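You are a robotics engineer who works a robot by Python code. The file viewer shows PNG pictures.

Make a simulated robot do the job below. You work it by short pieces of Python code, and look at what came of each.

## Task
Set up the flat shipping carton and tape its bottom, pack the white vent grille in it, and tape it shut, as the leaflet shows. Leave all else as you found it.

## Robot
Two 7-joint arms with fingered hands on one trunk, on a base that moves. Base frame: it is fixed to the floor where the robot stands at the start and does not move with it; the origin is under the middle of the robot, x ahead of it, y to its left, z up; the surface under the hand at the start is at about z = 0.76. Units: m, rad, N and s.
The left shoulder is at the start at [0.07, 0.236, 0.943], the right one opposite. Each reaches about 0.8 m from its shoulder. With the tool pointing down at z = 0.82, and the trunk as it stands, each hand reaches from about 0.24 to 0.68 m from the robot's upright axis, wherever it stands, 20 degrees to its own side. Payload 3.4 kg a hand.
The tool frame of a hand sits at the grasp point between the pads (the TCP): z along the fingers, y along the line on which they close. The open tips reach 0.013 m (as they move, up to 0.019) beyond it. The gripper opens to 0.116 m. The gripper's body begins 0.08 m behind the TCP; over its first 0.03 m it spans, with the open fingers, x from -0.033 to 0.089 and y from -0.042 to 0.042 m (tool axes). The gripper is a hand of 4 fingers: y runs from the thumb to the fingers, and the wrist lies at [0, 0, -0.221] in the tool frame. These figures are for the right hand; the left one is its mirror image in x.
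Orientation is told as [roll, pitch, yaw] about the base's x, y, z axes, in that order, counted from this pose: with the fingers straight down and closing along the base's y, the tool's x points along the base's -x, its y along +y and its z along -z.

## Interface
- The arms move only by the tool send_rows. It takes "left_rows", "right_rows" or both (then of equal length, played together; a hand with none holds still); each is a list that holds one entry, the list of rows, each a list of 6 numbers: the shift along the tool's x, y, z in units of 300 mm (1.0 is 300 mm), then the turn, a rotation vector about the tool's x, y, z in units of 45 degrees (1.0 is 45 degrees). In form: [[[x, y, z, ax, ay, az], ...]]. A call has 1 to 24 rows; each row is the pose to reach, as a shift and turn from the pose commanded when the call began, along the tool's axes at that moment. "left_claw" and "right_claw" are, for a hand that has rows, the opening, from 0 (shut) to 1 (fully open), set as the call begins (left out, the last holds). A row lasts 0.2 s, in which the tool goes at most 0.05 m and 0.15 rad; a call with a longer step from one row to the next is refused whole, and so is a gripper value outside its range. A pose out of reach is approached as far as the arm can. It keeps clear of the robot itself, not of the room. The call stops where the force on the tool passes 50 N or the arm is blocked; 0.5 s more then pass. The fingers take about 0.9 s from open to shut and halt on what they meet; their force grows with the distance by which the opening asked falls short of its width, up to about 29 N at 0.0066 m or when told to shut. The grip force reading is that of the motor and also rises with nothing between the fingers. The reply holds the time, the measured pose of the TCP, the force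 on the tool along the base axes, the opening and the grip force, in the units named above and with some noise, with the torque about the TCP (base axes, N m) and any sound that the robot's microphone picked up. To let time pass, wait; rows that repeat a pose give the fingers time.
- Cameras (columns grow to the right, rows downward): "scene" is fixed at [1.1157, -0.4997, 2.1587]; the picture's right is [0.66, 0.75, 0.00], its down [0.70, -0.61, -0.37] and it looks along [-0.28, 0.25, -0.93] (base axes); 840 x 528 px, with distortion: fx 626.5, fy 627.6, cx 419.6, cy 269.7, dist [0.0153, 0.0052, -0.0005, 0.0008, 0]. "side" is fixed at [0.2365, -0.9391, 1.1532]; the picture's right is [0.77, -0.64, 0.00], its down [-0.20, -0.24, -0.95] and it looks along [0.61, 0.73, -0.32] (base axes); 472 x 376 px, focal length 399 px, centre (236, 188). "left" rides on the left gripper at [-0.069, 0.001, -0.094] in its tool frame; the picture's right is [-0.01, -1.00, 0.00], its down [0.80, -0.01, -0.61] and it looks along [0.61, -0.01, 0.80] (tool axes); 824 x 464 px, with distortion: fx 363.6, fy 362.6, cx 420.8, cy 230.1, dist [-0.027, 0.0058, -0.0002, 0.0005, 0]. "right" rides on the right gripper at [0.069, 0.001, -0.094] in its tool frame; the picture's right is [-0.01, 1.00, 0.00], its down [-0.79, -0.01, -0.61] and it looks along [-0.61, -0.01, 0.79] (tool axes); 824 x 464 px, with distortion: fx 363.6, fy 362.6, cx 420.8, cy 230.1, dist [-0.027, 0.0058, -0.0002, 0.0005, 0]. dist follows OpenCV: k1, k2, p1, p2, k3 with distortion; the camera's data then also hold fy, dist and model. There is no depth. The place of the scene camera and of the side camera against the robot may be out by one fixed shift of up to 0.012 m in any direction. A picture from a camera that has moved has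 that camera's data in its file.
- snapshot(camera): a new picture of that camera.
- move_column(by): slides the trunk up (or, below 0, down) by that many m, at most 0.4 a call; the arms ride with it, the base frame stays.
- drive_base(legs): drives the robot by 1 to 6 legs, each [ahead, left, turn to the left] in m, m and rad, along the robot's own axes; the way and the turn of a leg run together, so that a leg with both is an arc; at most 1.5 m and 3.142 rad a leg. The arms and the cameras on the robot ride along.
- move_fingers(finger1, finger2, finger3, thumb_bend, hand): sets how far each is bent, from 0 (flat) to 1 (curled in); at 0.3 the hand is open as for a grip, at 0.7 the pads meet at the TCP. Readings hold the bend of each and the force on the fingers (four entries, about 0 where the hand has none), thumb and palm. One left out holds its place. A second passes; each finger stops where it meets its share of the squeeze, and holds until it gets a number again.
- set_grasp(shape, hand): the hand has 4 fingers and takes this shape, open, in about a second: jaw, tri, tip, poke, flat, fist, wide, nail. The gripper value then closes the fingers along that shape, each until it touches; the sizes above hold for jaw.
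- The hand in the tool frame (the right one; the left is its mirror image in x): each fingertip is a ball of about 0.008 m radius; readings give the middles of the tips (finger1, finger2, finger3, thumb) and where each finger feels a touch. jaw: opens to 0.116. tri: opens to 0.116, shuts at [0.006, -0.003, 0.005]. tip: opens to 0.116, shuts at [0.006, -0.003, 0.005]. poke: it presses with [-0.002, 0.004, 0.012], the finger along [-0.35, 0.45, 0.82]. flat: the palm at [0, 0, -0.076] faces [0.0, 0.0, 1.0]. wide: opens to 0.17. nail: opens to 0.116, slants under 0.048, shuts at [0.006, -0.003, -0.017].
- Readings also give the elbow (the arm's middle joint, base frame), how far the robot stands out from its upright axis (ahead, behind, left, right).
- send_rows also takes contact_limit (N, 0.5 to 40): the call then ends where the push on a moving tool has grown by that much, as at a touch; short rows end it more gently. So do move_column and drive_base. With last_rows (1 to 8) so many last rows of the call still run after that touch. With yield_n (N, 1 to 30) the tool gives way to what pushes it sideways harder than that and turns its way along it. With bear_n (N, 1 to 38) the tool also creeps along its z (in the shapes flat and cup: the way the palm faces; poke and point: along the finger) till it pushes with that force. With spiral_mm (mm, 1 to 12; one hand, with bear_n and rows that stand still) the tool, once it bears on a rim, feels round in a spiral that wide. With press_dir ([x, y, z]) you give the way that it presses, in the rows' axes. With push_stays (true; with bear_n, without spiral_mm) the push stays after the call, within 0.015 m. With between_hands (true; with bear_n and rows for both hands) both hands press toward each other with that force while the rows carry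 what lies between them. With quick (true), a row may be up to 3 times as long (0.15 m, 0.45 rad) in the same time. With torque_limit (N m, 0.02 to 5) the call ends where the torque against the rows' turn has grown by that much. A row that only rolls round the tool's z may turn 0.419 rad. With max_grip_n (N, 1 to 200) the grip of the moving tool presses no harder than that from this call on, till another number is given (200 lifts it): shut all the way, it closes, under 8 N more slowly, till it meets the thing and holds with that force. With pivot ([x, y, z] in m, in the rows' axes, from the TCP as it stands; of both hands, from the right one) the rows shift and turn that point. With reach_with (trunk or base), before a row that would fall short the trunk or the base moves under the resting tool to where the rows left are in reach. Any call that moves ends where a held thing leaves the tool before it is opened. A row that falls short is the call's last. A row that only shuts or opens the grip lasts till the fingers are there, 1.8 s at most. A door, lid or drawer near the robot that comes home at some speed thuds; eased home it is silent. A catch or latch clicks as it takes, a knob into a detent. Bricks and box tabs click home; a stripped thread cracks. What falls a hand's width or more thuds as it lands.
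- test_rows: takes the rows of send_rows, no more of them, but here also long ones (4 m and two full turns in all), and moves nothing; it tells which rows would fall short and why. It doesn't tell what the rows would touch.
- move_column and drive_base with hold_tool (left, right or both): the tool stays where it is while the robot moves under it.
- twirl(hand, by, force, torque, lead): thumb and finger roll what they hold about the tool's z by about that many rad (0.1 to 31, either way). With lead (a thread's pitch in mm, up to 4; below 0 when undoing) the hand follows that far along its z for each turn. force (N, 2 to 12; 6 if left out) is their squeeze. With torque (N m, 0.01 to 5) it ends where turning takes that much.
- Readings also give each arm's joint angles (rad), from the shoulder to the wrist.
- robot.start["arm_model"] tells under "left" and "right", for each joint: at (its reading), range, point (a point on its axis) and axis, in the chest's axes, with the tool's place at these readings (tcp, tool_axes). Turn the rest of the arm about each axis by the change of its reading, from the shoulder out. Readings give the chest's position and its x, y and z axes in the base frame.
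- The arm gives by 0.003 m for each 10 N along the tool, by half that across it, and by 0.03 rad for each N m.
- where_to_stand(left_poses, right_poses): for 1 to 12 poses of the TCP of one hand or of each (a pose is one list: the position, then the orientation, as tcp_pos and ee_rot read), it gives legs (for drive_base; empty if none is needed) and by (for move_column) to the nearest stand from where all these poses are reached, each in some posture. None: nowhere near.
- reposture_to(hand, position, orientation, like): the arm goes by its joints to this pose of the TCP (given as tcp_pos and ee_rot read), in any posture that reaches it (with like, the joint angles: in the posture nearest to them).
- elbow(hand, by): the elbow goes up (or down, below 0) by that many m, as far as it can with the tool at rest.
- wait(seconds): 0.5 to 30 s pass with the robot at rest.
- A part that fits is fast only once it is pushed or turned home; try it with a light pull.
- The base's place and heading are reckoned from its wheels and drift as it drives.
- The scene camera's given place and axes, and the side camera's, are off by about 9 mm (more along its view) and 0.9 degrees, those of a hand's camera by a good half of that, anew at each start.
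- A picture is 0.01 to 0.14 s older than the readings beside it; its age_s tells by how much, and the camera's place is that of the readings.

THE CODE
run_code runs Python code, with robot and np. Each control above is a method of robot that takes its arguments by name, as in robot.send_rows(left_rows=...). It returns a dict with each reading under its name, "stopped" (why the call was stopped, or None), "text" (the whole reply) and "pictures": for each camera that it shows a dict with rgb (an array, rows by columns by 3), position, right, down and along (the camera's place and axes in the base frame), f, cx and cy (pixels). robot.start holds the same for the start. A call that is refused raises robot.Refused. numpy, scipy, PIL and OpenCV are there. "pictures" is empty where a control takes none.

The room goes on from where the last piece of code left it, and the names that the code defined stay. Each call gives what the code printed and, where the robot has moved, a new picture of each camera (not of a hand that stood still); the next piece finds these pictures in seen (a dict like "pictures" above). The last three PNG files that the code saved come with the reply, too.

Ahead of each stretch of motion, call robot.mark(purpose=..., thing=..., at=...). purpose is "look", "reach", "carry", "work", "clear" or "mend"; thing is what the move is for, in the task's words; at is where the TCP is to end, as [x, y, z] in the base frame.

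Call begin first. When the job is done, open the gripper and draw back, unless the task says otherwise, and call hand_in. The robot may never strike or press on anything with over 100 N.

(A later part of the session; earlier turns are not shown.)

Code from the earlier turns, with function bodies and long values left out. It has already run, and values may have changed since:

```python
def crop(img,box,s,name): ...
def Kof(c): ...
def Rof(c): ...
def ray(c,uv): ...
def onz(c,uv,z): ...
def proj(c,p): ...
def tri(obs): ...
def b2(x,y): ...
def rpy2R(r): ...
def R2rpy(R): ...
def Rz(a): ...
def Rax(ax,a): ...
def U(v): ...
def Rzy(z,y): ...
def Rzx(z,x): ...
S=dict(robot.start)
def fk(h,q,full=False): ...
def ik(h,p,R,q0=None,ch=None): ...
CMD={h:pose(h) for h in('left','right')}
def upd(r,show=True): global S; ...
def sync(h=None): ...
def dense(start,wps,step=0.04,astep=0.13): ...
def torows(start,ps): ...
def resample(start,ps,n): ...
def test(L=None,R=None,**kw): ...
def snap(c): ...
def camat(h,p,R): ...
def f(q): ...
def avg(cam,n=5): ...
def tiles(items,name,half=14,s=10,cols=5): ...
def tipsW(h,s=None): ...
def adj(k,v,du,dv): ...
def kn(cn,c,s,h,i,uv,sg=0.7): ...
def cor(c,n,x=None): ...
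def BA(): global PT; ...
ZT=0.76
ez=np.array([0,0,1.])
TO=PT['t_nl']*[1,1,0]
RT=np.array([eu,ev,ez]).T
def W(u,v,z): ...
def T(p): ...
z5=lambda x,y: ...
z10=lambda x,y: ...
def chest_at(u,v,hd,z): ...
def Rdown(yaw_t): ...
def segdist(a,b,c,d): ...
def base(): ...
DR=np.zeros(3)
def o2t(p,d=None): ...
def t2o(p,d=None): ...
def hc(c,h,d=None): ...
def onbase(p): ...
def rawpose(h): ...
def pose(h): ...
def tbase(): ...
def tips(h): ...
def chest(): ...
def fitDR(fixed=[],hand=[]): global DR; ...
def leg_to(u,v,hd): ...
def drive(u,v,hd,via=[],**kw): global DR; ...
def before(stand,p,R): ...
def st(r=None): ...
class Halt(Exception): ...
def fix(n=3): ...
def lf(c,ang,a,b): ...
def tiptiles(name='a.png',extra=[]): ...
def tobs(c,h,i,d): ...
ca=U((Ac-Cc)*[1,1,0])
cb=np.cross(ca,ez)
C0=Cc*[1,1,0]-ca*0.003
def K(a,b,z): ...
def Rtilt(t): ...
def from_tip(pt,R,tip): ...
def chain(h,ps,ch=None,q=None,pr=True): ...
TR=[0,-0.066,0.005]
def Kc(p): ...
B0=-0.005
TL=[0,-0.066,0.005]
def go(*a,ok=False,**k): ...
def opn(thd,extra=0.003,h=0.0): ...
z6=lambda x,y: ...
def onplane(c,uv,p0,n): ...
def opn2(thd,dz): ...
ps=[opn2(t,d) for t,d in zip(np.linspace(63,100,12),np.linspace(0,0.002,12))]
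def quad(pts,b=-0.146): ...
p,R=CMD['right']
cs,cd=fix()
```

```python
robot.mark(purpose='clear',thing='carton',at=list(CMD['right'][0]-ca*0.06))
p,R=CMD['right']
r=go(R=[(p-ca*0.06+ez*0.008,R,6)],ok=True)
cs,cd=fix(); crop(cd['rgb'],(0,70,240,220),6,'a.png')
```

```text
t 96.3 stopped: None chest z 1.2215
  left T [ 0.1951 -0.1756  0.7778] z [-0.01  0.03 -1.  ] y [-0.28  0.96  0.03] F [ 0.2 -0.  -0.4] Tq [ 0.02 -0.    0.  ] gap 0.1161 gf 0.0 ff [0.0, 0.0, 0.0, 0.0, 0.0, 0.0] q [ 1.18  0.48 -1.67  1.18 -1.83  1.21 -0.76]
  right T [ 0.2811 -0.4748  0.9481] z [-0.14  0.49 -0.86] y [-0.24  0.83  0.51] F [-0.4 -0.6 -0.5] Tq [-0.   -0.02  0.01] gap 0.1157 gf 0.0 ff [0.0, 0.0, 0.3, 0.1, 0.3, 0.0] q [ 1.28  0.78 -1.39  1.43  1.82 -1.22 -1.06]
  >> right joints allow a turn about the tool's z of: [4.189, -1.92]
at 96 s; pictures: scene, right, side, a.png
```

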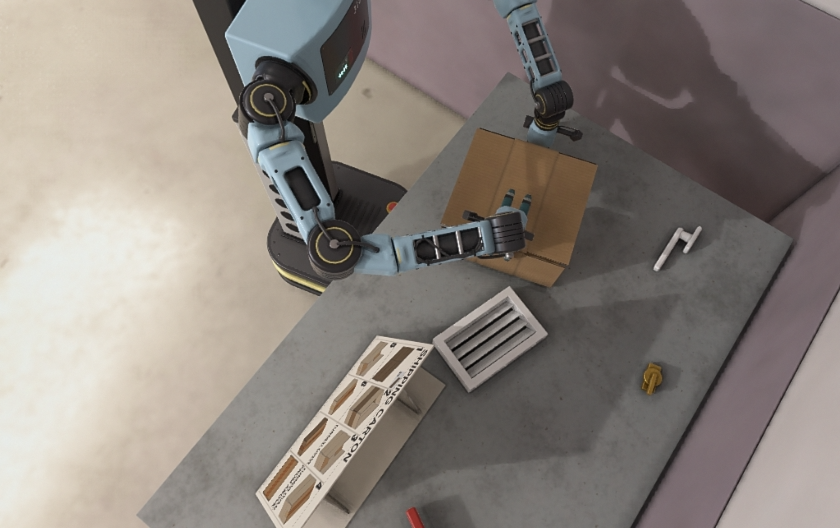

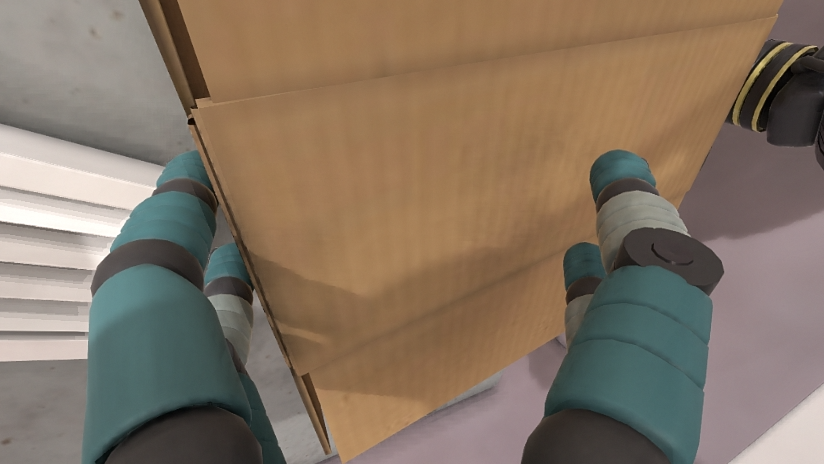

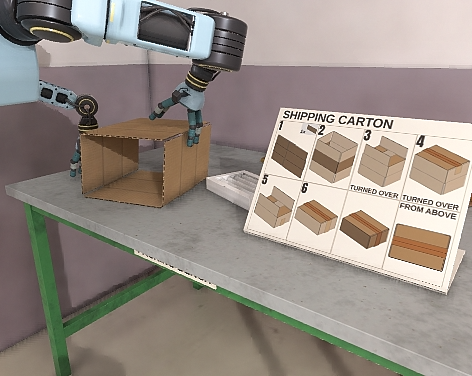

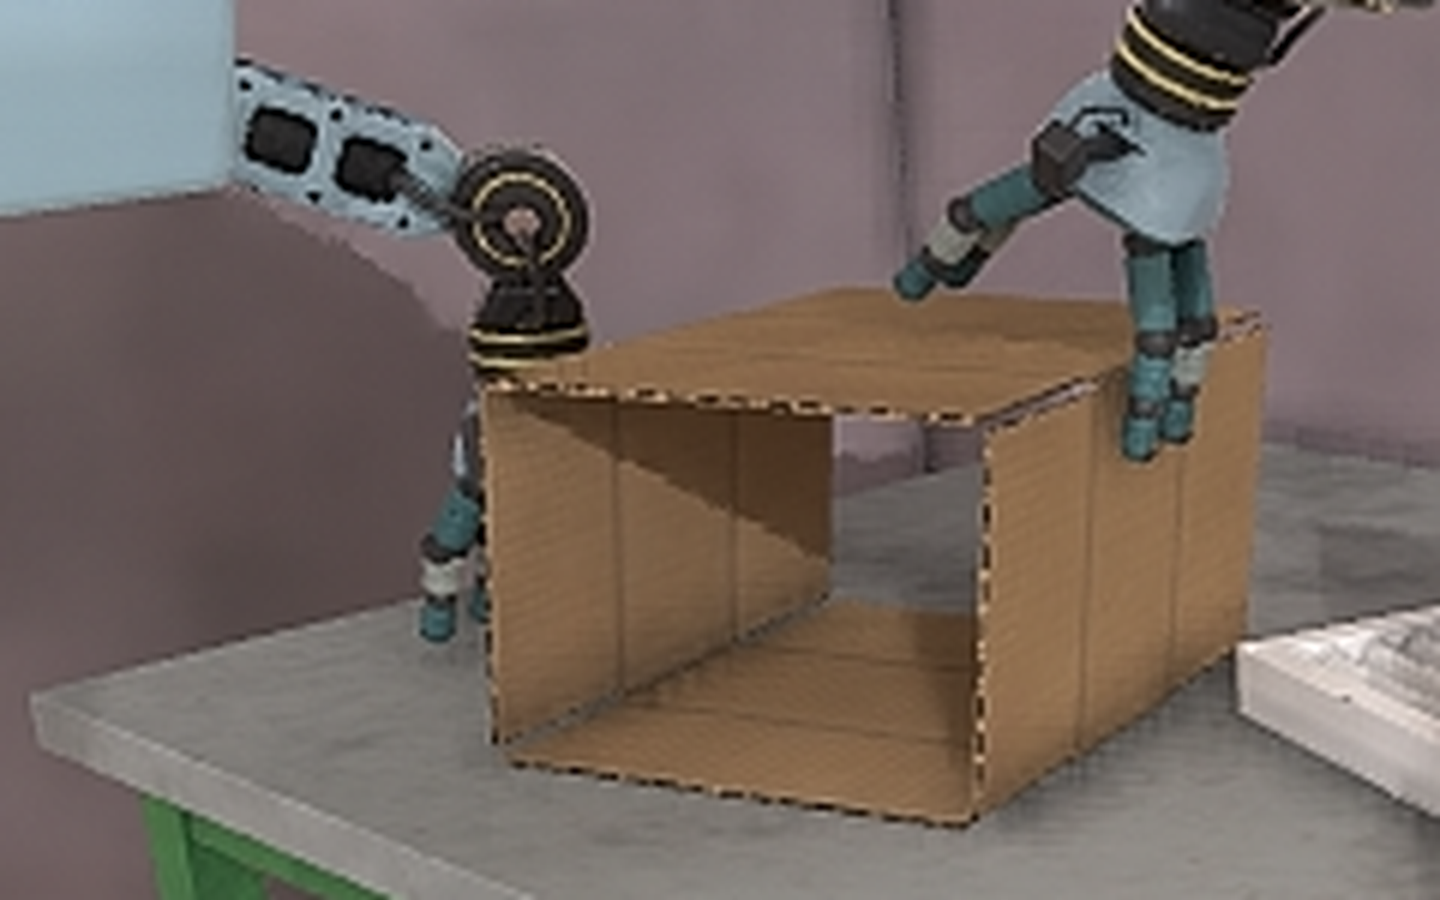

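```python
quad({'A':(497,752),'B':(482,383),'C':(990,420),'D':(975,825)})
for a,b in[((479,128),z6(484,381)),((597,164),z6(845,287)),((554,287),z6(1243,650))]:
    t=tri([(cs,a),(cd,b)]); print(Kc(t[0]),t[1])
def Rpitch(d): # fingers along +b, d degrees below horizontal; closing along a
    d=np.radians(d); return Rzy(np.cos(d)*cb-np.sin(d)*ez,ca)
def rotabout(ps,c,Rm,dp=0): return (c+Rm@(ps[0]-c)+dp,Rm@ps[1])
gl=(K(0.206,-0.106,0.095),Rpitch(15)); gr=(K(-0.055,-0.106,0.095),Rpitch(15)); cen=K(0.076,-0.005,0.09)
for h,g,pre in(('left',gl,[(K(0.31,-0.10,0.08),Rpitch(55)),(K(0.29,-0.2,0.12),Rpitch(20))]),('right',gr,[(K(-0.1,-0.1,0.2),Rpitch(55))])):
    chain(h,pre+[(g[0]-g[1][:,2]*0.075,g[1]),g]+[rotabout(g,cen,Rax(ca,t),ez*dz+ca*0.05*t/90-cb*0.03*t/90) for t,dz in((30,0.085),(60,0.095),(90,0.052))])
print(Rax(ca,90)@cb)
```

```text
A [ 0.2143 -0.146   0.0063]
B [ 0.1935 -0.146   0.1843]
C [-0.0675 -0.146   0.1859]
D [-0.0466 -0.146   0.0049]
AB 83.34439531060242 DC 83.41209442290638 AD -0.3165599778754946 BC 0.3493303880235619
[ 0.1982 -0.1394  0.1837] [0.0001, 0.0001]
[0.1962 0.138  0.1862] [0.0023, 0.0023]
[-0.0379  0.1454 -0.0016] [0.0007, 0.0007]
left [ 0.101 -0.189  0.84 ] [ 1.05  0.99 -1.76  2.19 -2.84  1.2   0.02] err 0.0 0.0 elbow [-0.18  0.01  1.13] wrist [-0.02 -0.23  1.02]
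left [ 0.01  -0.237  0.88 ] [ 1.51  0.14 -2.55  2.36 -2.84  1.99  1.11] err 0.0262 0.213 elbow [-0.01 -0.14  1.18] wrist [-0.15 -0.34  1.  ]
left [ 0.055 -0.311  0.874] [ 1.45 -0.1  -2.55  2.12 -2.84  1.99  1.13] err 0.0126 0.111 elbow [ 0.   -0.2   1.16] wrist [-0.13 -0.38  0.96]
left [ 0.124 -0.291  0.855] [ 1.46 -0.07 -2.55  1.91 -2.84  1.83  1.07] err 0.0122 0.121 elbow [ 0.   -0.2   1.17] wrist [-0.07 -0.38  0.93]
left [ 0.125 -0.273  0.99 ] [ 1.99  0.5  -2.22  2.39 -2.4   1.34  0.56] err 0.0 0.0 elbow [-0.06 -0.06  1.31] wrist [-0.02 -0.32  1.15]
left [ 0.148 -0.249  1.035] [ 1.95  0.68 -1.89  2.   -1.59  1.32 -0.23] err 0.0 0.0 elbow [-0.09 -0.03  1.3 ] wrist [ 0.09 -0.27  1.25]
left [ 0.183 -0.222  1.003] [ 1.69  0.43 -1.79  1.24 -1.22  1.64 -0.76] err 0.0 0.0 elbow [-0.04 -0.08  1.25] wrist [ 0.24 -0.21  1.22]
right [ 0.216 -0.583  0.96 ] [ 1.13  1.29 -1.43  2.4   0.7  -1.22 -0.35] err 0.0 0.0 elbow [ 0.01 -0.91  1.18] wrist [ 0.09 -0.62  1.14]
right [ 0.128 -0.562  0.874] [ 0.65  1.02 -1.96  2.24 -0.98 -1.49  0.43] err 0.0 0.0 elbow [-0.   -0.88  1.08] wrist [-0.08 -0.62  0.93]
right [ 0.197 -0.541  0.855] [ 0.74  0.94 -1.87  2.05 -0.84 -1.34  0.47] err 0.0 0.0 elbow [ 0.02 -0.85  1.08] wrist [-0.01 -0.6   0.91]
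right [ 0.199 -0.524  0.99 ] [ 1.17  1.08 -1.5   2.49  0.45 -1.41 -0.13] err 0.0 0.0 elbow [ 0.05 -0.87  1.16] wrist [ 0.05 -0.57  1.15]
right [ 0.222 -0.5    1.035] [ 1.35  0.8  -1.23  2.01  1.26 -1.68 -0.46] err 0.0 0.0 elbow [ 0.1  -0.81  1.18] wrist [ 0.17 -0.52  1.25]
right [ 0.256 -0.472  1.003] [ 1.37  0.38 -1.25  1.17  1.48 -1.92 -0.81] err 0.0 0.0 elbow [ 0.12 -0.69  1.18] wrist [ 0.31 -0.46  1.22]
[ 0.  0. -1.]
at 96 s; pictures: none, as the robot has not moved
```

```python
def test1(h,ps):
    r=robot.test_rows(**{h+'_rows':[torows(CMD[h],[(p[0],p[1]) for p in ps])]}); print(h,r['text']); return r
def seq(g): return [(g[0]-g[1][:,2]*0.075,g[1]),g]+[rotabout(g,cen,Rax(ca,t),ez*dz+ca*0.05*t/90-cb*0.05*t/90) for t,dz in((30,0.085),(60,0.095),(90,0.052))]
preL=[(K(0.32,-0.08,0.06),Rpitch(70)),(K(0.32,-0.16,0.10),Rpitch(45)),(K(0.28,-0.2,0.12),Rpitch(25))]
t=test1('left',preL+seq(gl)); print(t.keys())
t=test1('right',[(K(-0.1,-0.1,0.2),Rpitch(55))]+seq(gr))
chain('left',seq(gl),q=[0.65,1.02,-1.96,2.24,0.98,1.49,0.43])
chain('left',preL[::-1],q=[0.65,1.02,-1.96,2.24,0.98,1.49,0.43]);
```

```text
left left hand would fall short: row 2, 3, 4, 5, 6 (row 2: joint 5 at its end (1 is at the shoulder); short by 0.037 m and 0.175 rad; another posture of the arm reaches the last pose; with reach_with the robot looks for a place from which the rows are in reach)
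left fingertips at the last pose, as now bent (base frame): [[0.629, 0.313, 0.994], [0.597, 0.295, 1.004], [0.662, 0.179, 1.005], [0.694, 0.197, 0.994]]
dict_keys(['stopped', 'text', 'left hand would fall short', 'left fingertips at the last pose, as now bent (base frame)', 'pictures'])
right right hand would fall short: row 2, 4 (row 2: joint 4 at its end (1 is at the shoulder); short by 0.087 m and 0.489 rad; another posture of the arm reaches the last pose; with reach_with the robot looks for a place from which the rows are in reach)
right fingertips at the last pose, as now bent (base frame): [[0.723, 0.068, 1.003], [0.755, 0.087, 0.994], [0.82, -0.028, 0.993], [0.789, -0.047, 1.002]]
left [ 0.055 -0.311  0.874] [ 0.34  0.6  -1.65  2.08  2.13  1.61  0.13] err 0.0 0.0 elbow [-0.22 -0.08  0.99] wrist [-0.15 -0.37  0.93]
left [ 0.124 -0.291  0.855] [ 0.44  0.57 -1.56  1.91  2.27  1.45  0.18] err 0.0 0.0 elbow [-0.2  -0.08  1.  ] wrist [-0.08 -0.35  0.91]
left [ 0.119 -0.275  0.99 ] [ 0.12  0.21 -0.7   2.41  2.84  1.77 -0.92] err 0.0 0.0 elbow [-0.22 -0.18  0.96] wrist [-0.03 -0.32  1.15]
left [ 0.136 -0.253  1.035] [ 0.21 -0.38 -0.31  2.2   2.65  1.99 -1.54] err 0.0281 0.222 elbow [-0.16 -0.32  0.98] wrist [ 0.04 -0.28  1.2 ]
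left [ 0.164 -0.227  1.003] [ 1.85 -0.38  2.55  0.73  0.74  1.73 -1.61] err 0.0401 0.203 elbow [ 0.   -0.25  1.27] wrist [ 0.29 -0.17  1.2 ]
left [ 0.013 -0.246  0.88 ] [ 0.46  0.92 -1.77  2.37  2.32  1.59  0.2 ] err 0.0 0.0 elbow [-0.24 -0.01  1.05] wrist [-0.18 -0.3   0.97]
left [ 0.04  -0.197  0.86 ] [-0.46  0.66 -0.47  2.42  2.84  1.15 -0.66] err 0.0001 0.002 elbow [-0.38 -0.1   1.01] wrist [-0.11 -0.24  1.02]
left [ 0.117 -0.174  0.82 ] [-0.06 -0.34  0.05  1.97  2.84  1.53 -1.71] err 0.0 0.0 elbow [-0.23 -0.31  0.96] wrist [ 0.04 -0.2   1.03]
at 96 s; pictures: scene, side
```

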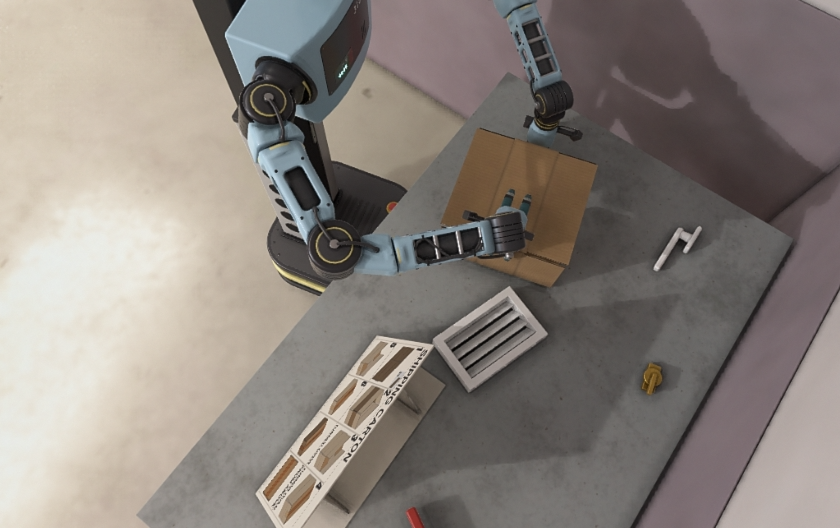

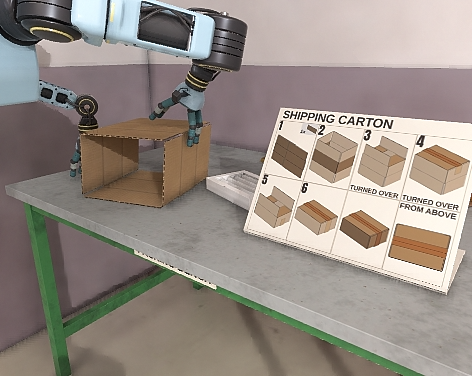

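```python
FL=np.diag([-1.,-1,1])
def fkw(h,q,ch=None):
    ch=ch or chest(); p,R,pts=fk(h,q,True); return ch[1]@p+ch[0],ch[1]@R,pts@ch[1].T+ch[0]
def seq(g,n=6):
    out=[(g[0]-g[1][:,2]*0.075,g[1]),g]
    for t in np.linspace(0,90,n+1)[1:]:
        tr=np.radians(t); hz=0.141*np.sin(tr)+0.09*np.cos(tr)+0.02-0.09
        out.append(rotabout(g,cen,Rax(ca,t),ez*hz+ca*0.05*t/90-cb*0.04*t/90))
    return out
for zc in(1.32,1.36):
  for pit in (15,22):
    gl=(K(0.203,-0.106,0.10),Rpitch(pit)@FL); gr=(K(-0.058,-0.106,0.10),Rpitch(pit))
    ch=(chest()[0]*[1,1,0]+[0,0,zc],chest()[1]); print(zc,pit)
    ql=chain('left',seq(gl,3),ch,q=[0.65,1.02,-1.96,2.24,-0.98,-1.49,0.43]); qr=chain('right',seq(gr,3),ch,q=[0.65,1.02,-1.96,2.24,-0.98,-1.49,0.43])
```

```text
1.32 15
left [ 0.056 -0.314  0.879] [ 0.45  0.45 -1.87  1.69 -0.93 -1.62  0.45] err 0.0 0.0 elbow [-0.19 -0.11  1.08] wrist [-0.15 -0.37  0.94]
left [ 0.125 -0.294  0.86 ] [ 0.53  0.41 -1.8   1.51 -0.84 -1.44  0.51] err 0.0 0.0 elbow [-0.16 -0.12  1.09] wrist [-0.08 -0.35  0.92]
left [ 0.125 -0.276  0.988] [ 0.81  0.69 -1.51  2.21  0.06 -1.54 -0.03] err 0.0 0.0 elbow [-0.14 -0.04  1.16] wrist [-0.02 -0.32  1.14]
left [ 0.147 -0.253  1.04 ] [ 0.96  0.63 -1.13  1.98  0.9  -1.71 -0.39] err 0.0 0.0 elbow [-0.1  -0.04  1.2 ] wrist [ 0.09 -0.27  1.25]
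left [ 0.179 -0.226  1.022] [ 1.09  0.35 -1.04  1.21  1.21 -1.9  -0.79] err 0.0 0.0 elbow [-0.05 -0.1   1.21] wrist [ 0.23 -0.21  1.24]
right [ 0.129 -0.565  0.879] [ 0.55  0.83 -1.97  1.85 -1.03 -1.46  0.64] err 0.0 0.0 elbow [-0.01 -0.84  1.14] wrist [-0.08 -0.62  0.94]
right [ 0.198 -0.544  0.86 ] [ 0.63  0.74 -1.91  1.65 -0.93 -1.3   0.69] err 0.0 0.0 elbow [ 0.01 -0.82  1.14] wrist [-0.01 -0.6   0.92]
right [ 0.199 -0.527  0.988] [ 1.05  1.02 -1.73  2.31  0.13 -1.25  0.02] err 0.0 0.0 elbow [ 0.04 -0.86  1.23] wrist [ 0.05 -0.57  1.14]
right [ 0.22  -0.503  1.04 ] [ 1.24  0.83 -1.42  2.    1.1  -1.47 -0.44] err 0.0 0.0 elbow [ 0.09 -0.81  1.26] wrist [ 0.17 -0.52  1.25]
right [ 0.252 -0.476  1.022] [ 1.27  0.39 -1.34  1.16  1.44 -1.76 -0.85] err 0.0 0.0 elbow [ 0.12 -0.7   1.25] wrist [ 0.31 -0.46  1.24]
1.32 22
left [ 0.058 -0.313  0.888] [ 0.49  0.51 -1.84  1.83 -0.79 -1.59  0.36] err 0.0 0.0 elbow [-0.18 -0.1   1.09] wrist [-0.14 -0.37  0.97]
left [ 0.125 -0.294  0.86 ] [ 0.56  0.45 -1.78  1.61 -0.71 -1.4   0.42] err 0.0 0.0 elbow [-0.16 -0.1   1.1 ] wrist [-0.07 -0.35  0.94]
left [ 0.125 -0.276  0.988] [ 0.83  0.69 -1.44  2.19  0.25 -1.55 -0.09] err 0.0 0.0 elbow [-0.14 -0.04  1.17] wrist [-0.01 -0.31  1.16]
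left [ 0.147 -0.253  1.04 ] [ 0.98  0.58 -1.09  1.87  1.01 -1.76 -0.45] err 0.0 0.0 elbow [-0.09 -0.05  1.2 ] wrist [ 0.12 -0.26  1.26]
left [ 0.179 -0.226  1.022] [ 1.13  0.27 -1.04  1.01  1.24 -1.96 -0.88] err 0.0 0.0 elbow [-0.03 -0.12  1.22] wrist [ 0.26 -0.2   1.23]
right [ 0.132 -0.564  0.888] [ 0.6   0.91 -1.95  1.99 -0.89 -1.38  0.54] err 0.0 0.0 elbow [-0.   -0.85  1.16] wrist [-0.07 -0.62  0.97]
right [ 0.198 -0.544  0.86 ] [ 0.67  0.8  -1.89  1.75 -0.8  -1.22  0.59] err 0.0 0.0 elbow [ 0.02 -0.83  1.15] wrist [ 0.   -0.6   0.94]
right [ 0.199 -0.527  0.988] [ 1.08  1.02 -1.67  2.29  0.35 -1.25 -0.08] err 0.0 0.0 elbow [ 0.05 -0.86  1.24] wrist [ 0.07 -0.57  1.16]
right [ 0.22  -0.503  1.04 ] [ 1.25  0.78 -1.39  1.89  1.22 -1.53 -0.51] err 0.0 0.0 elbow [ 0.09 -0.8   1.26] wrist [ 0.19 -0.51  1.26]
right [ 0.252 -0.476  1.022] [ 1.28  0.28 -1.34  0.94  1.48 -1.84 -0.95] err 0.0 0.0 elbow [ 0.12 -0.67  1.25] wrist [ 0.33 -0.45  1.23]
1.36 15
left [ 0.056 -0.314  0.879] [ 0.41  0.38 -1.88  1.5  -0.94 -1.57  0.56] err 0.0 0.0 elbow [-0.19 -0.13  1.11] wrist [-0.15 -0.37  0.94]
left [ 0.125 -0.294  0.86 ] [ 0.49  0.32 -1.82  1.29 -0.87 -1.39  0.62] err 0.0 0.0 elbow [-0.16 -0.14  1.12] wrist [-0.08 -0.35  0.92]
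left [ 0.125 -0.276  0.988] [ 0.79  0.67 -1.59  2.11 -0.01 -1.46  0.04] err 0.0 0.0 elbow [-0.14 -0.04  1.2 ] wrist [-0.02 -0.32  1.14]
left [ 0.147 -0.253  1.04 ] [ 0.95  0.64 -1.23  1.94  0.85 -1.59 -0.37] err 0.0 0.0 elbow [-0.11 -0.04  1.23] wrist [ 0.09 -0.27  1.25]
left [ 0.179 -0.226  1.022] [ 1.06  0.35 -1.11  1.16  1.21 -1.8  -0.83] err 0.0 0.0 elbow [-0.05 -0.1   1.24] wrist [ 0.23 -0.21  1.24]
right [ 0.129 -0.565  0.879] [ 0.5   0.74 -1.97  1.65 -1.04 -1.45  0.73] err 0.0 0.0 elbow [-0.01 -0.82  1.16] wrist [-0.08 -0.62  0.94]
right [ 0.198 -0.544  0.86 ] [ 0.58  0.64 -1.91  1.44 -0.96 -1.28  0.79] err 0.0 0.0 elbow [ 0.   -0.79  1.16] wrist [-0.01 -0.6   0.92]
right [ 0.199 -0.527  0.988] [ 1.01  0.97 -1.8   2.2   0.03 -1.19  0.1 ] err 0.0 0.0 elbow [ 0.05 -0.85  1.26] wrist [ 0.05 -0.57  1.14]
right [ 0.22  -0.503  1.04 ] [ 1.21  0.82 -1.5   1.96  1.03 -1.37 -0.42] err 0.0 0.0 elbow [ 0.09 -0.81  1.29] wrist [ 0.17 -0.52  1.25]
right [ 0.252 -0.476  1.022] [ 1.22  0.37 -1.38  1.1   1.42 -1.68 -0.89] err 0.0 0.0 elbow [ 0.11 -0.69  1.27] wrist [ 0.31 -0.46  1.24]
1.36 22
left [ 0.058 -0.313  0.888] [ 0.45  0.45 -1.85  1.66 -0.81 -1.53  0.46] err 0.0 0.0 elbow [-0.19 -0.11  1.12] wrist [-0.14 -0.37  0.97]
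left [ 0.125 -0.294  0.86 ] [ 0.52  0.37 -1.79  1.42 -0.75 -1.34  0.53] err 0.0 0.0 elbow [-0.16 -0.13  1.13] wrist [-0.07 -0.35  0.94]
left [ 0.125 -0.276  0.988] [ 0.81  0.67 -1.52  2.1   0.18 -1.45 -0.04] err 0.0 0.0 elbow [-0.14 -0.04  1.2 ] wrist [-0.01 -0.31  1.16]
left [ 0.147 -0.253  1.04 ] [ 0.96  0.6  -1.19  1.83  0.97 -1.64 -0.45] err 0.0 0.0 elbow [-0.1  -0.05  1.23] wrist [ 0.12 -0.26  1.26]
left [ 0.179 -0.226  1.022] [ 1.1   0.25 -1.11  0.93  1.24 -1.86 -0.92] err 0.0 0.0 elbow [-0.04 -0.13  1.25] wrist [ 0.26 -0.2   1.23]
right [ 0.132 -0.564  0.888] [ 0.55  0.82 -1.95  1.81 -0.92 -1.36  0.63] err 0.0 0.0 elbow [-0.01 -0.84  1.18] wrist [-0.07 -0.62  0.97]
right [ 0.198 -0.544  0.86 ] [ 0.62  0.7  -1.9   1.56 -0.84 -1.2   0.69] err 0.0 0.0 elbow [ 0.01 -0.81  1.17] wrist [ 0.   -0.6   0.94]
right [ 0.199 -0.527  0.988] [ 1.05  0.97 -1.75  2.19  0.25 -1.18 -0.01] err 0.0 0.0 elbow [ 0.05 -0.85  1.27] wrist [ 0.07 -0.57  1.16]
right [ 0.22  -0.503  1.04 ] [ 1.21  0.77 -1.46  1.85  1.16 -1.44 -0.51] err 0.0 0.0 elbow [ 0.09 -0.8   1.29] wrist [ 0.19 -0.51  1.26]
right [ 0.252 -0.476  1.022] [ 1.24  0.25 -1.37  0.86  1.46 -1.77 -1.  ] err 0.0 0.0 elbow [ 0.11 -0.66  1.28] wrist [ 0.33 -0.45  1.23]
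at 96 s; pictures: none, as the robot has not moved
```

```python
gl=(K(0.203,-0.106,0.10),Rpitch(18)@FL); gr=(K(-0.058,-0.106,0.10),Rpitch(18))
robot.mark(purpose='reach',thing='carton',at=list(gl[0]))
r=upd(robot.move_column(by=0.12,hold_tool='right')); sync()
preg=(gl[0]-gl[1][:,2]*0.10+ez*0.03+ca*0.02,gl[1])
q1=chain('left',[preg],q=[0.45,0.45,-1.87,1.69,-0.93,-1.62,0.45])[0]
def handpts(h,p,R,g=0.074):
    sx=1 if h=='right' else -1
    L=np.array([[x,y,0.013] for x in(-.03,.03) for y in(-g,g)]+[[0.089*sx,0,-0.09],[-0.05*sx,0,-0.12],[0,0,-0.22]]); return p+L@R.T
q0=np.array(S['left_joint angles'])
for s in np.linspace(0,1,9):
    p,R,pw=fkw('left',q0+(q1-q0)*s); hp=np.array([Kc(x) for x in handpts('left',p,R)])
    print(round(s,2),Kc(p).round(3),'min a',hp[:,0].min().round(3),'max b',hp[:,1].max().round(3),'min z',hp[:,2].min().round(3),'max v',max(T(x)[1] for x in handpts('left',p,R)).round(3),T(pw[3]).round(2))
```

```text
t 98.7 stopped: None chest z 1.3406
  left T [ 0.1947 -0.1753  0.8992] z [-0.01  0.03 -1.  ] y [-0.27  0.96  0.03] F [-0.  -0.2  0.1] Tq [ 0.04  0.   -0.01] gap 0.1161 gf 0.0 ff [0.1, 0.0, 0.1, 0.0, 0.0, 0.0] q [ 1.2   0.48 -1.7   1.19 -1.81  1.2  -0.76]
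  right T [ 0.2815 -0.475   0.9476] z [-0.14  0.49 -0.86] y [-0.24  0.83  0.51] F [-0.8  0.1 -0.8] Tq [-0.01 -0.02  0.02] gap 0.1157 gf 0.1 ff [0.0, 0.0, 0.1, 0.0, 0.2, 0.0] q [ 1.1   0.66 -1.46  1.2   1.82 -1.04 -1.26]
left [ 0.028 -0.301  0.921] [ 0.45  0.56 -1.89  1.88 -0.92 -1.67  0.39] err 0.0 0.0 elbow [-0.2  -0.08  1.12] wrist [-0.17 -0.36  0.99]
0.0 [ 0.296 -0.007  0.14 ] min a 0.222 max b 0.082 min z 0.125 max v -0.097 [-0.06 -0.07  1.24]
0.12 [ 0.208 -0.037  0.109] min a 0.13 max b 0.046 min z 0.073 max v -0.197 [-0.07 -0.07  1.22]
0.25 [ 0.132 -0.07   0.106] min a 0.06 max b 0.003 min z 0.049 max v -0.234 [-0.09 -0.07  1.2 ]
0.38 [ 0.08  -0.096  0.124] min a 0.025 max b -0.03 min z 0.052 max v -0.259 [-0.1  -0.07  1.18]
0.5 [ 0.058 -0.112  0.149] min a 0.029 max b -0.038 min z 0.073 max v -0.282 [-0.12 -0.07  1.17]
0.62 [ 0.066 -0.121  0.168] min a 0.012 max b -0.049 min z 0.099 max v -0.304 [-0.14 -0.08  1.15]
0.75 [ 0.101 -0.132  0.175] min a 0.029 max b -0.075 min z 0.109 max v -0.325 [-0.16 -0.08  1.14]
0.88 [ 0.157 -0.156  0.17 ] min a 0.078 max b -0.114 min z 0.103 max v -0.276 [-0.18 -0.08  1.12]
1.0 [ 0.223 -0.201  0.161] min a 0.149 max b -0.179 min z 0.104 max v -0.224 [-0.2  -0.08  1.12]
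at 99 s; pictures: scene, left, side
```

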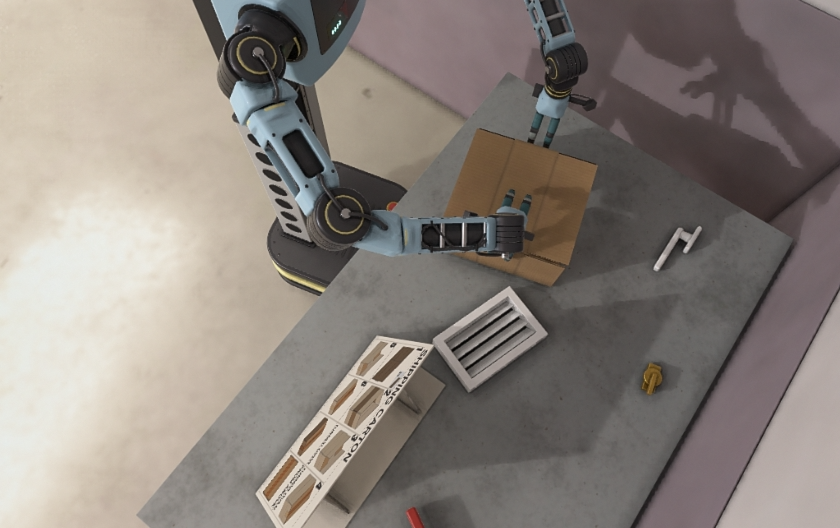

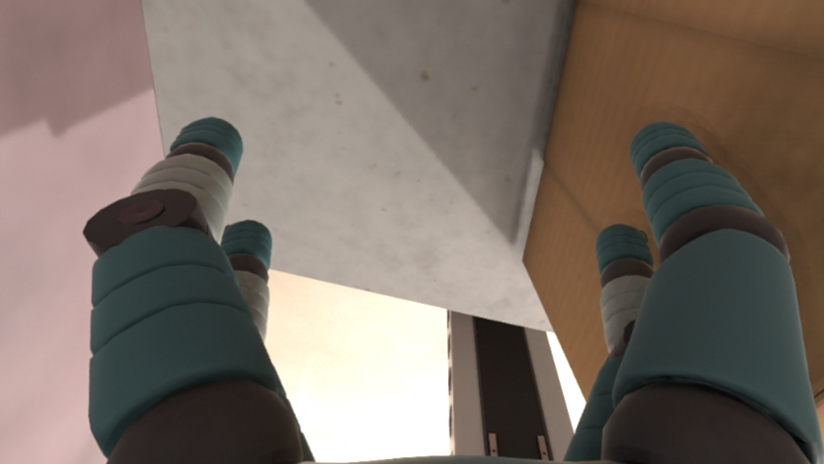

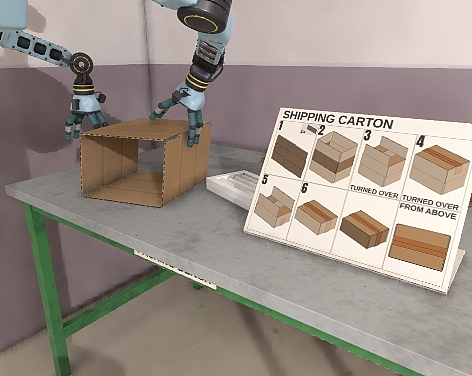

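```python
def boxdist(P_,lo,hi): 
    d=np.maximum(np.maximum(lo-P_,P_-hi),0); return np.linalg.norm(d,axis=-1).min()
KM=np.array([ca,cb,ez]).T
def clr(p,R,g=0.074):
    hp=handpts('left',p,R,g); k=(hp-C0)@KM-[0,0,ZT]
    d=boxdist(k,np.array([-0.07,-0.146,0]),np.array([0.215,0.14,0.186])); t=(hp-TO)@RT
    d2=boxdist(t,np.array([0,-1.4,0]),np.array([0.84,0,0.76])); d3=boxdist(t,np.array([-0.5,-0.6,0]),np.array([-0.29,-0.36,1.5]))
    return min(d,d2,d3)
res=[]
for pos in[(0.32,-0.24,0.18),(0.36,-0.22,0.2),(0.30,-0.28,0.2),(0.34,-0.15,0.28),(0.30,-0.2,0.28),(0.36,-0.28,0.16)]:
    for yaw in(0,-45,-90):
        for tl in(0,-25):
            Rw=Rax(cb,-tl)@Rz(yaw)@Rtilt(0)
            q=q0
            for s in(0.5,1):
                pp_=dense(CMD['left'],[(K(*pos),Rw,2)])[int(s*2)-1]; q,e1,e2=ik('left',*pp_,q)
            if e1>0.002: continue
            m=min(clr(*fkw('left',q+(q1-q)*s)[:2]) for s in np.linspace(0,1,11))
            ln=np.linalg.norm(np.diff([fkw('left',q+(q1-q)*s)[0] for s in np.linspace(0,1,11)],axis=0),axis=1).sum()
            res.append((round(m,3),round(ln,2),pos,yaw,tl,q.round(2)))
for x in sorted(res,key=lambda x:(-x[0],x[1]))[:14]: print(x)
print(clr(*preg))
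```

```text
(np.float64(0.027), np.float64(0.49), (0.36, -0.22, 0.2), -90, 0, array([ 1.33,  1.19, -1.93,  2.3 , -2.05,  1.21, -1.9 ]))
(np.float64(0.025), np.float64(0.53), (0.36, -0.28, 0.16), -90, 0, array([ 1.24,  1.21, -2.09,  2.38, -2.31,  1.13, -1.74]))
(np.float64(0.024), np.float64(0.54), (0.32, -0.24, 0.18), -90, 0, array([ 1.32,  1.03, -2.01,  2.3 , -2.14,  1.19, -1.7 ]))
(np.float64(0.021), np.float64(0.53), (0.3, -0.2, 0.28), -90, 0, array([ 1.46,  1.01, -1.76,  2.33, -1.81,  1.41, -1.77]))
(np.float64(0.02), np.float64(0.54), (0.3, -0.2, 0.28), -45, 0, array([ 1.41,  1.02, -1.7 ,  2.33, -1.82,  1.43, -0.99]))
(np.float64(0.017), np.float64(0.59), (0.3, -0.28, 0.2), -45, 0, array([ 1.22,  1.02, -1.93,  2.44, -2.21,  1.32, -0.78]))
(np.float64(0.017), np.float64(0.59), (0.3, -0.28, 0.2), -90, 0, array([ 1.33,  0.99, -2.04,  2.44, -2.19,  1.27, -1.53]))
(np.float64(0.016), np.float64(0.49), (0.34, -0.15, 0.28), -45, 0, array([ 1.42,  1.08, -1.67,  2.16, -1.77,  1.41, -1.22]))
(np.float64(0.016), np.float64(0.72), (0.36, -0.28, 0.16), 0, -25, array([ 1.11,  0.8 , -1.99,  2.24, -2.28,  1.67,  0.1 ]))
(np.float64(0.015), np.float64(0.74), (0.3, -0.28, 0.2), 0, -25, array([ 1.18,  0.59, -1.91,  2.23, -2.08,  1.79,  0.23]))
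(np.float64(0.014), np.float64(0.5), (0.36, -0.22, 0.2), -45, 0, array([ 1.26,  1.2 , -1.85,  2.3 , -2.06,  1.23, -1.12]))
(np.float64(0.014), np.float64(0.54), (0.32, -0.24, 0.18), -45, 0, array([ 1.22,  1.05, -1.91,  2.3 , -2.16,  1.23, -0.94]))
(np.float64(0.013), np.float64(0.73), (0.36, -0.28, 0.16), -90, -25, array([ 1.34,  0.7 , -2.22,  2.24, -2.17,  1.53, -1.37]))
(np.float64(0.012), np.float64(0.53), (0.36, -0.28, 0.16), -45, 0, array([ 1.13,  1.23, -1.98,  2.38, -2.32,  1.16, -0.98]))
0.033471407086430094
at 99 s; pictures: none, as the robot has not moved
```

```python
res=[]
starts=[]
for pos in[(0.40,-0.20,0.22),(0.36,-0.2,0.28),(0.40,-0.12,0.28),(0.42,-0.25,0.2)]:
    for yaw in(-60,-100):
        for tl in (0,25):
            Rw=Rax(cb,-tl)@Rz(yaw)@Rtilt(0); q=q0
            for pp_ in dense(CMD['left'],[(K(*pos),Rw,3)]): q,e1,e2=ik('left',*pp_,q)
            if e1<0.002: starts.append((pos,yaw,tl,Rw,q))
for pos2,yw2,pit in[((0.30,-0.23,0.2),0,18),((0.34,-0.2,0.22),-15,25),((0.26,-0.23,0.24),0,25),((0.30,-0.24,0.18),-20,25)]:
    R2=Rz(yw2)@Rpitch(pit)@FL; q2,e1,e2=ik('left',K(*pos2),R2,q1)
    if e1>0.002: print('no',pos2); continue
    for pos,yaw,tl,Rw,q in starts:
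        m=min(clr(*fkw('left',q+(q2-q)*s)[:2]) for s in np.linspace(0,1,11))
        ln=np.linalg.norm(np.diff([fkw('left',q+(q2-q)*s)[0] for s in np.linspace(0,1,11)],axis=0),axis=1).sum()
        res.append((round(float(m),3),round(float(ln),2),pos,yaw,tl,pos2,yw2,pit,q.round(2),q2.round(2),T(fkw('left',q)[2][3]).round(2)))
for x in sorted(res,key=lambda x:(-x[0],x[1]))[:12]: print(x)
```

```text
(0.088, 0.38, (0.42, -0.25, 0.2), -60, 0, (0.34, -0.2, 0.22), -15, 25, array([ 1.23,  1.48, -1.88,  2.38, -2.1 ,  1.16, -1.57]), array([ 0.59,  1.33, -1.94,  2.35, -1.04, -1.11,  0.44]), array([-0.29,  0.05,  1.32]))
(0.088, 0.38, (0.42, -0.25, 0.2), -100, 0, (0.34, -0.2, 0.22), -15, 25, array([ 1.28,  1.48, -1.93,  2.38, -2.1 ,  1.16, -2.26]), array([ 0.59,  1.33, -1.94,  2.35, -1.04, -1.11,  0.44]), array([-0.29,  0.05,  1.32]))
(0.085, 0.37, (0.4, -0.2, 0.22), -60, 0, (0.34, -0.2, 0.22), -15, 25, array([ 1.31,  1.33, -1.82,  2.27, -1.95,  1.24, -1.57]), array([ 0.59,  1.33, -1.94,  2.35, -1.04, -1.11,  0.44]), array([-0.24,  0.05,  1.31]))
(0.085, 0.53, (0.42, -0.25, 0.2), -60, 0, (0.26, -0.23, 0.24), 0, 25, array([ 1.23,  1.48, -1.88,  2.38, -2.1 ,  1.16, -1.57]), array([ 0.5 ,  0.8 , -1.92,  2.36, -0.86, -1.75,  0.2 ]), array([-0.29,  0.05,  1.32]))
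(0.081, 0.39, (0.36, -0.2, 0.28), -60, 0, (0.34, -0.2, 0.22), -15, 25, array([ 1.42,  1.25, -1.72,  2.36, -1.82,  1.4 , -1.45]), array([ 0.59,  1.33, -1.94,  2.35, -1.04, -1.11,  0.44]), array([-0.22,  0.04,  1.32]))
(0.08, 0.19, (0.42, -0.25, 0.2), -60, 25, (0.34, -0.2, 0.22), -15, 25, array([ 1.12,  1.68, -1.82,  2.22, -1.51,  0.77, -2.25]), array([ 0.59,  1.33, -1.94,  2.35, -1.04, -1.11,  0.44]), array([-0.34,  0.04,  1.34]))
(0.08, 0.19, (0.42, -0.25, 0.2), -100, 25, (0.34, -0.2, 0.22), -15, 25, array([ 1.16,  1.69, -1.87,  2.22, -1.51,  0.77, -2.95]), array([ 0.59,  1.33, -1.94,  2.35, -1.04, -1.11,  0.44]), array([-0.34,  0.04,  1.34]))
(0.077, 0.19, (0.4, -0.2, 0.22), -60, 25, (0.34, -0.2, 0.22), -15, 25, array([ 1.16,  1.55, -1.72,  2.14, -1.47,  0.87, -2.15]), array([ 0.59,  1.33, -1.94,  2.35, -1.04, -1.11,  0.44]), array([-0.3 ,  0.04,  1.32]))
(0.076, 0.19, (0.4, -0.2, 0.22), -100, 25, (0.34, -0.2, 0.22), -15, 25, array([ 1.2 ,  1.54, -1.76,  2.14, -1.47,  0.87, -2.85]), array([ 0.59,  1.33, -1.94,  2.35, -1.04, -1.11,  0.44]), array([-0.3 ,  0.04,  1.32]))
(0.076, 0.19, (0.42, -0.25, 0.2), -100, 25, (0.3, -0.24, 0.18), -20, 25, array([ 1.16,  1.69, -1.87,  2.22, -1.51,  0.77, -2.95]), array([ 0.59,  1.12, -2.09,  2.22, -1.14, -1.22,  0.46]), array([-0.34,  0.04,  1.34]))
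(0.075, 0.19, (0.42, -0.25, 0.2), -60, 25, (0.3, -0.24, 0.18), -20, 25, array([ 1.12,  1.68, -1.82,  2.22, -1.51,  0.77, -2.25]), array([ 0.59,  1.12, -2.09,  2.22, -1.14, -1.22,  0.46]), array([-0.34,  0.04,  1.34]))
(0.074, 0.46, (0.42, -0.25, 0.2), -60, 0, (0.3, -0.23, 0.2), 0, 18, array([ 1.23,  1.48, -1.88,  2.38, -2.1 ,  1.16, -1.57]), array([ 0.47,  0.88, -1.99,  2.17, -1.05, -1.68,  0.42]), array([-0.29,  0.05,  1.32]))
at 99 s; pictures: none, as the robot has not moved
```

```python
S1p=(K(0.40,-0.20,0.22),Rax(cb,-25)@Rz(-60)@Rtilt(0)); S2p=(K(0.32,-0.22,0.20),Rz(-18)@Rpitch(25)@FL)
r=go(L=[S1p],lc=0.45)
q0=np.array(S['left_joint angles']); q2,e1,e2=ik('left',*S2p,[0.59,1.25,-2.0,2.3,-1.1,-1.15,0.45]); print(q2,e1)
print(min(clr(*fkw('left',q0+(q2-q0)*s)[:2]) for s in np.linspace(0,1,11)))
def repost(h,ps,like=None):
    a=dict(hand=h,position=[float(x) for x in t2o(ps[0])],orientation=[float(x) for x in R2rpy(Rz(np.degrees(DR[2])).T@ps[1])])
    if like is not None: a['like']=[float(x) for x in like]
    r=upd(robot.reposture_to(**a)); sync(h)
    if r['stopped']: raise Halt(r['stopped'])
    return r
if min(clr(*fkw('left',q0+(q2-q0)*s)[:2]) for s in np.linspace(0,1,11))>0.05: r=repost('left',S2p,q2)
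```

```text
t 101.1 stopped: None chest z 1.341
  left T [-0.0214 -0.1308  0.9799] z [ 0.12 -0.4  -0.91] y [ 0.7   0.68 -0.21] F [-0.1  0.2  0.9] Tq [ 0.    0.   -0.01] gap 0.0521 gf 0.1 ff [0.0, 0.0, 0.0, 0.0, 0.0, 0.1] q [ 1.12  1.55 -1.68  2.15 -1.48  0.87 -2.14]
  right T [ 0.2811 -0.4744  0.9476] z [-0.14  0.49 -0.86] y [-0.25  0.83  0.51] F [-1.2 -0.5  0.4] Tq [-0.03 -0.01  0.05] gap 0.1157 gf 0.1 ff [0.0, 0.1, 0.2, 0.0, 0.0, 0.1] q [ 1.1   0.66 -1.46  1.19  1.82 -1.04 -1.26]
  >> left joints allow a turn about the tool's z of: [0.873, -5.061]
[ 0.5854  1.232  -2.0041  2.2883 -1.1001 -1.1441  0.4454] 1.079640638363469e-07
0.08440558478615014
t 103.8 stopped: None chest z 1.3413
  left T [-0.0172 -0.2149  0.9605] z [ 0.9  -0.03 -0.42] y [-0.03 -1.   -0.  ] F [0.6 0.2 0.4] Tq [ 0.02  0.04 -0.01] gap 0.0522 gf 0.0 ff [0.0, 0.0, 0.0, 0.0, 0.1, 0.1] q [ 0.5   1.24 -1.92  2.3  -1.11 -1.13  0.42]
  right T [ 0.2811 -0.4746  0.9477] z [-0.14  0.49 -0.86] y [-0.25  0.83  0.51] F [-0.5 -0.2 -0.2] Tq [-0.03 -0.04 -0.01] gap 0.1157 gf 0.1 ff [0.0, 0.0, 0.2, 0.0, 0.2, 0.0] q [ 1.1   0.66 -1.46  1.19  1.82 -1.04 -1.27]
at 104 s; pictures: scene, left, side
```

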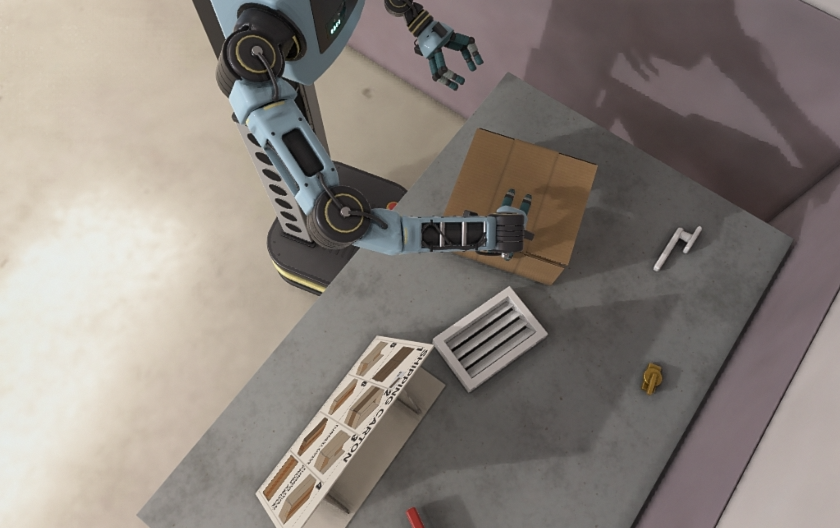

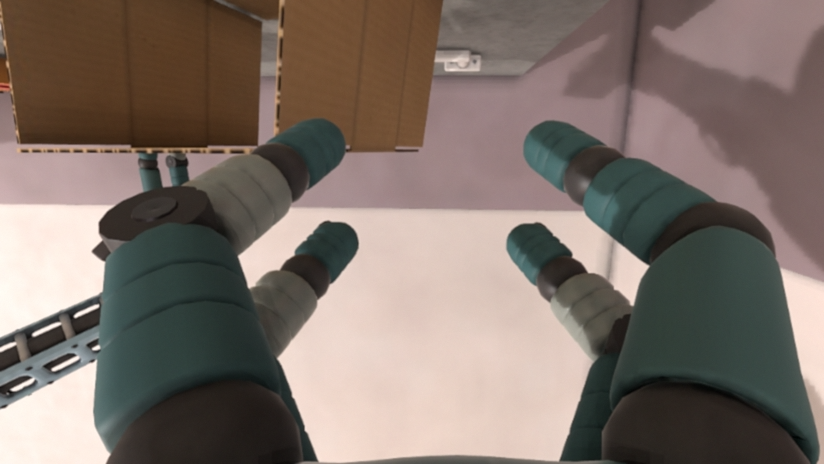

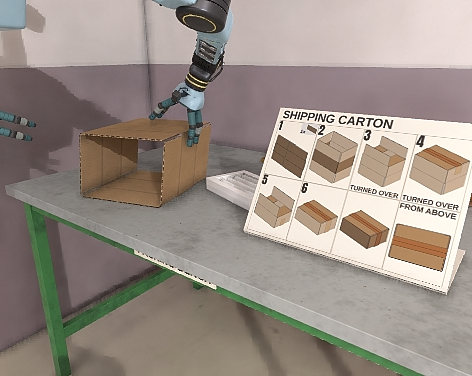

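```python
cl=hc(seen['left'],'left')
print(Kc(onplane(cl,(279,20),K(0,-0.141,0),cb)),Kc(onplane(cl,(276,130),K(0,-0.141,0),cb)))
lean=Rax(cb,6.5); print(Kc(C0+ez*ZT+lean@ez))
gl=(K(0.204,-0.100,0.10),lean@Rpitch(18)@FL)
pre=(gl[0]-gl[1][:,2]*0.085+ca*0.004,gl[1])
t=test(L=[pre,gl])
r=go(L=[pre,(gl[0]-gl[1][:,2]*0.02,gl[1],2),(*gl,2)])
```

```text
[ 0.2007 -0.141   0.1079] [ 0.1933 -0.141   0.1691]
[-0.1132 -0.      0.9936]
every row is in reach
left fingertips at the last pose, as now bent (base frame): [[0.644, 0.151, 0.837], [0.655, 0.153, 0.873], [0.622, 0.212, 0.881], [0.611, 0.21, 0.844]]
t 106.3 stopped: None chest z 1.3421
  left T [ 0.1313 -0.2906  0.8613] z [ 0.9   0.3  -0.31] y [ 0.28 -0.96 -0.11] F [ 0.8 -0.5 -0.3] Tq [-0.   -0.01  0.01] gap 0.0522 gf 0.1 ff [0.1, 0.0, 0.1, 0.1, 0.0, 0.1] q [ 0.44  0.38 -1.69  1.43 -0.87 -1.36  0.37]
  right T [ 0.2812 -0.4752  0.9473] z [-0.14  0.49 -0.86] y [-0.24  0.83  0.51] F [ 0.2 -0.3 -0.7] Tq [ 0.01  0.03 -0.02] gap 0.1157 gf 0.0 ff [0.0, 0.0, 0.1, 0.0, 0.2, 0.1] q [ 1.1   0.66 -1.46  1.2   1.82 -1.04 -1.26]
  >> left joints allow a turn about the tool's z of: [3.84, -2.793]
at 106 s; pictures: scene, left, side
```

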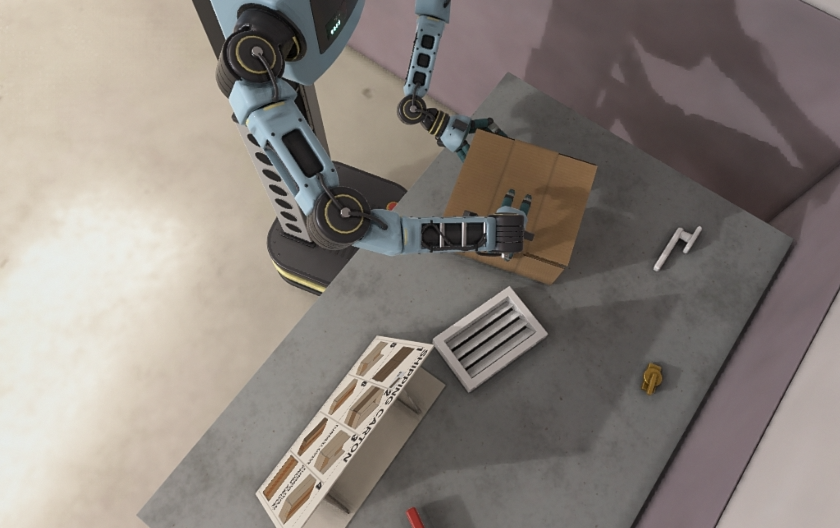

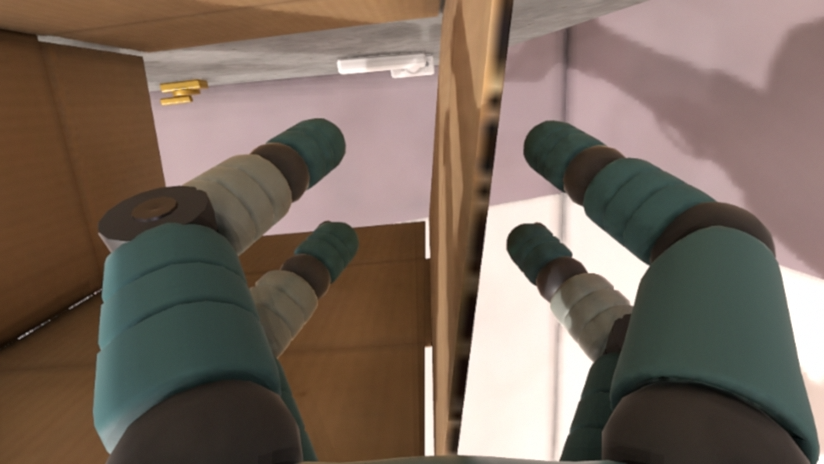

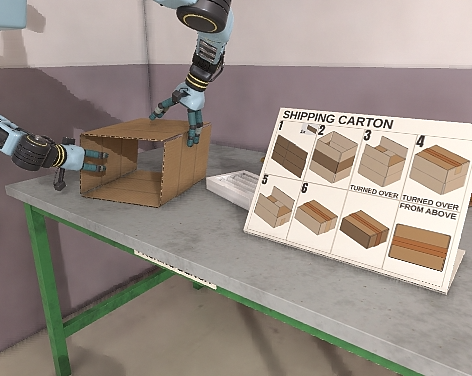

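```python
gl=(gl[0]+ca*0.003,gl[1])
r=go(L=[(*gl,3)],lc=0.0,max_grip_n=15)
gr=(K(-0.054,-0.100,0.10),lean@Rpitch(18))
robot.mark(purpose='reach',thing='carton',at=list(gr[0]))
p,R=CMD['right']
wp=[(p+ez*0.055-ca*0.012,R),(K(-0.05,-0.12,0.255),Rpitch(68)),(K(-0.06,-0.205,0.175),Rpitch(32)),(gr[0]-gr[1][:,2]*0.085,gr[1])]
t=test(R=wp+[gr])
if 'every row' in t['text']:
    r=go(R=wp[:1],show=False); r=go(R=wp[1:],rc=0.45)
```

```text
t 107.5 stopped: None chest z 1.3421
  left T [ 0.1301 -0.2874  0.8609] z [ 0.91  0.3  -0.3 ] y [ 0.28 -0.96 -0.11] F [-0.3 -1.2 -0.2] Tq [ 0.02 -0.   -0.02] gap 0.0227 gf 0.1 ff [0.1, 0.0, 0.0, 0.0, 0.0, 0.1] q [ 0.44  0.39 -1.69  1.44 -0.87 -1.36  0.37]
  right T [ 0.2811 -0.4752  0.9473] z [-0.14  0.49 -0.86] y [-0.24  0.83  0.51] F [-0.2  0.1 -0.2] Tq [-0.02  0.01 -0.01] gap 0.1157 gf 0.1 ff [0.1, 0.0, 0.1, 0.0, 0.2, 0.0] q [ 1.1   0.66 -1.46  1.2   1.82 -1.04 -1.26]
  >> left joints allow a turn about the tool's z of: [3.84, -2.793]
every row is in reach
right fingertips at the last pose, as now bent (base frame): [[0.722, 0.012, 0.848], [0.734, 0.014, 0.884], [0.799, -0.1, 0.87], [0.787, -0.102, 0.834]]
t 112.0 stopped: None chest z 1.3413
  left T [ 0.1306 -0.2882  0.8598] z [ 0.91  0.29 -0.3 ] y [ 0.27 -0.96 -0.11] F [ 0.3  0.5 -0.2] Tq [ 0.05 -0.01 -0.05] gap 0.0057 gf 15.4 ff [12.5, 13.0, 12.2, 0.1, 13.0, 0.0] q [ 0.44  0.38 -1.68  1.43 -0.87 -1.36  0.37]
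  right T [ 0.1242 -0.5631  0.8864] z [ 0.9  0.3 -0.3] y [-0.28  0.95  0.11] F [ 0.3 -0.4 -0.9] Tq [ 0.02 -0.02 -0.01] gap 0.0526 gf 0.1 ff [0.0, 0.1, 0.0, 0.0, 0.0, 0.0] q [ 0.61  0.82 -2.06  1.83 -0.99 -1.44  0.78]
  >> left_touch: [[-0.0183, -0.0016, 0.003], [0.0188, 0.0041, 0.0032], [0.0181, 0.0, 0.0045], [-0.0182, -0.0041, 0.0037]]
  >> right joints allow a turn about the tool's z of: [2.269, -4.014]
at 112 s; pictures: scene, right, left, side
```

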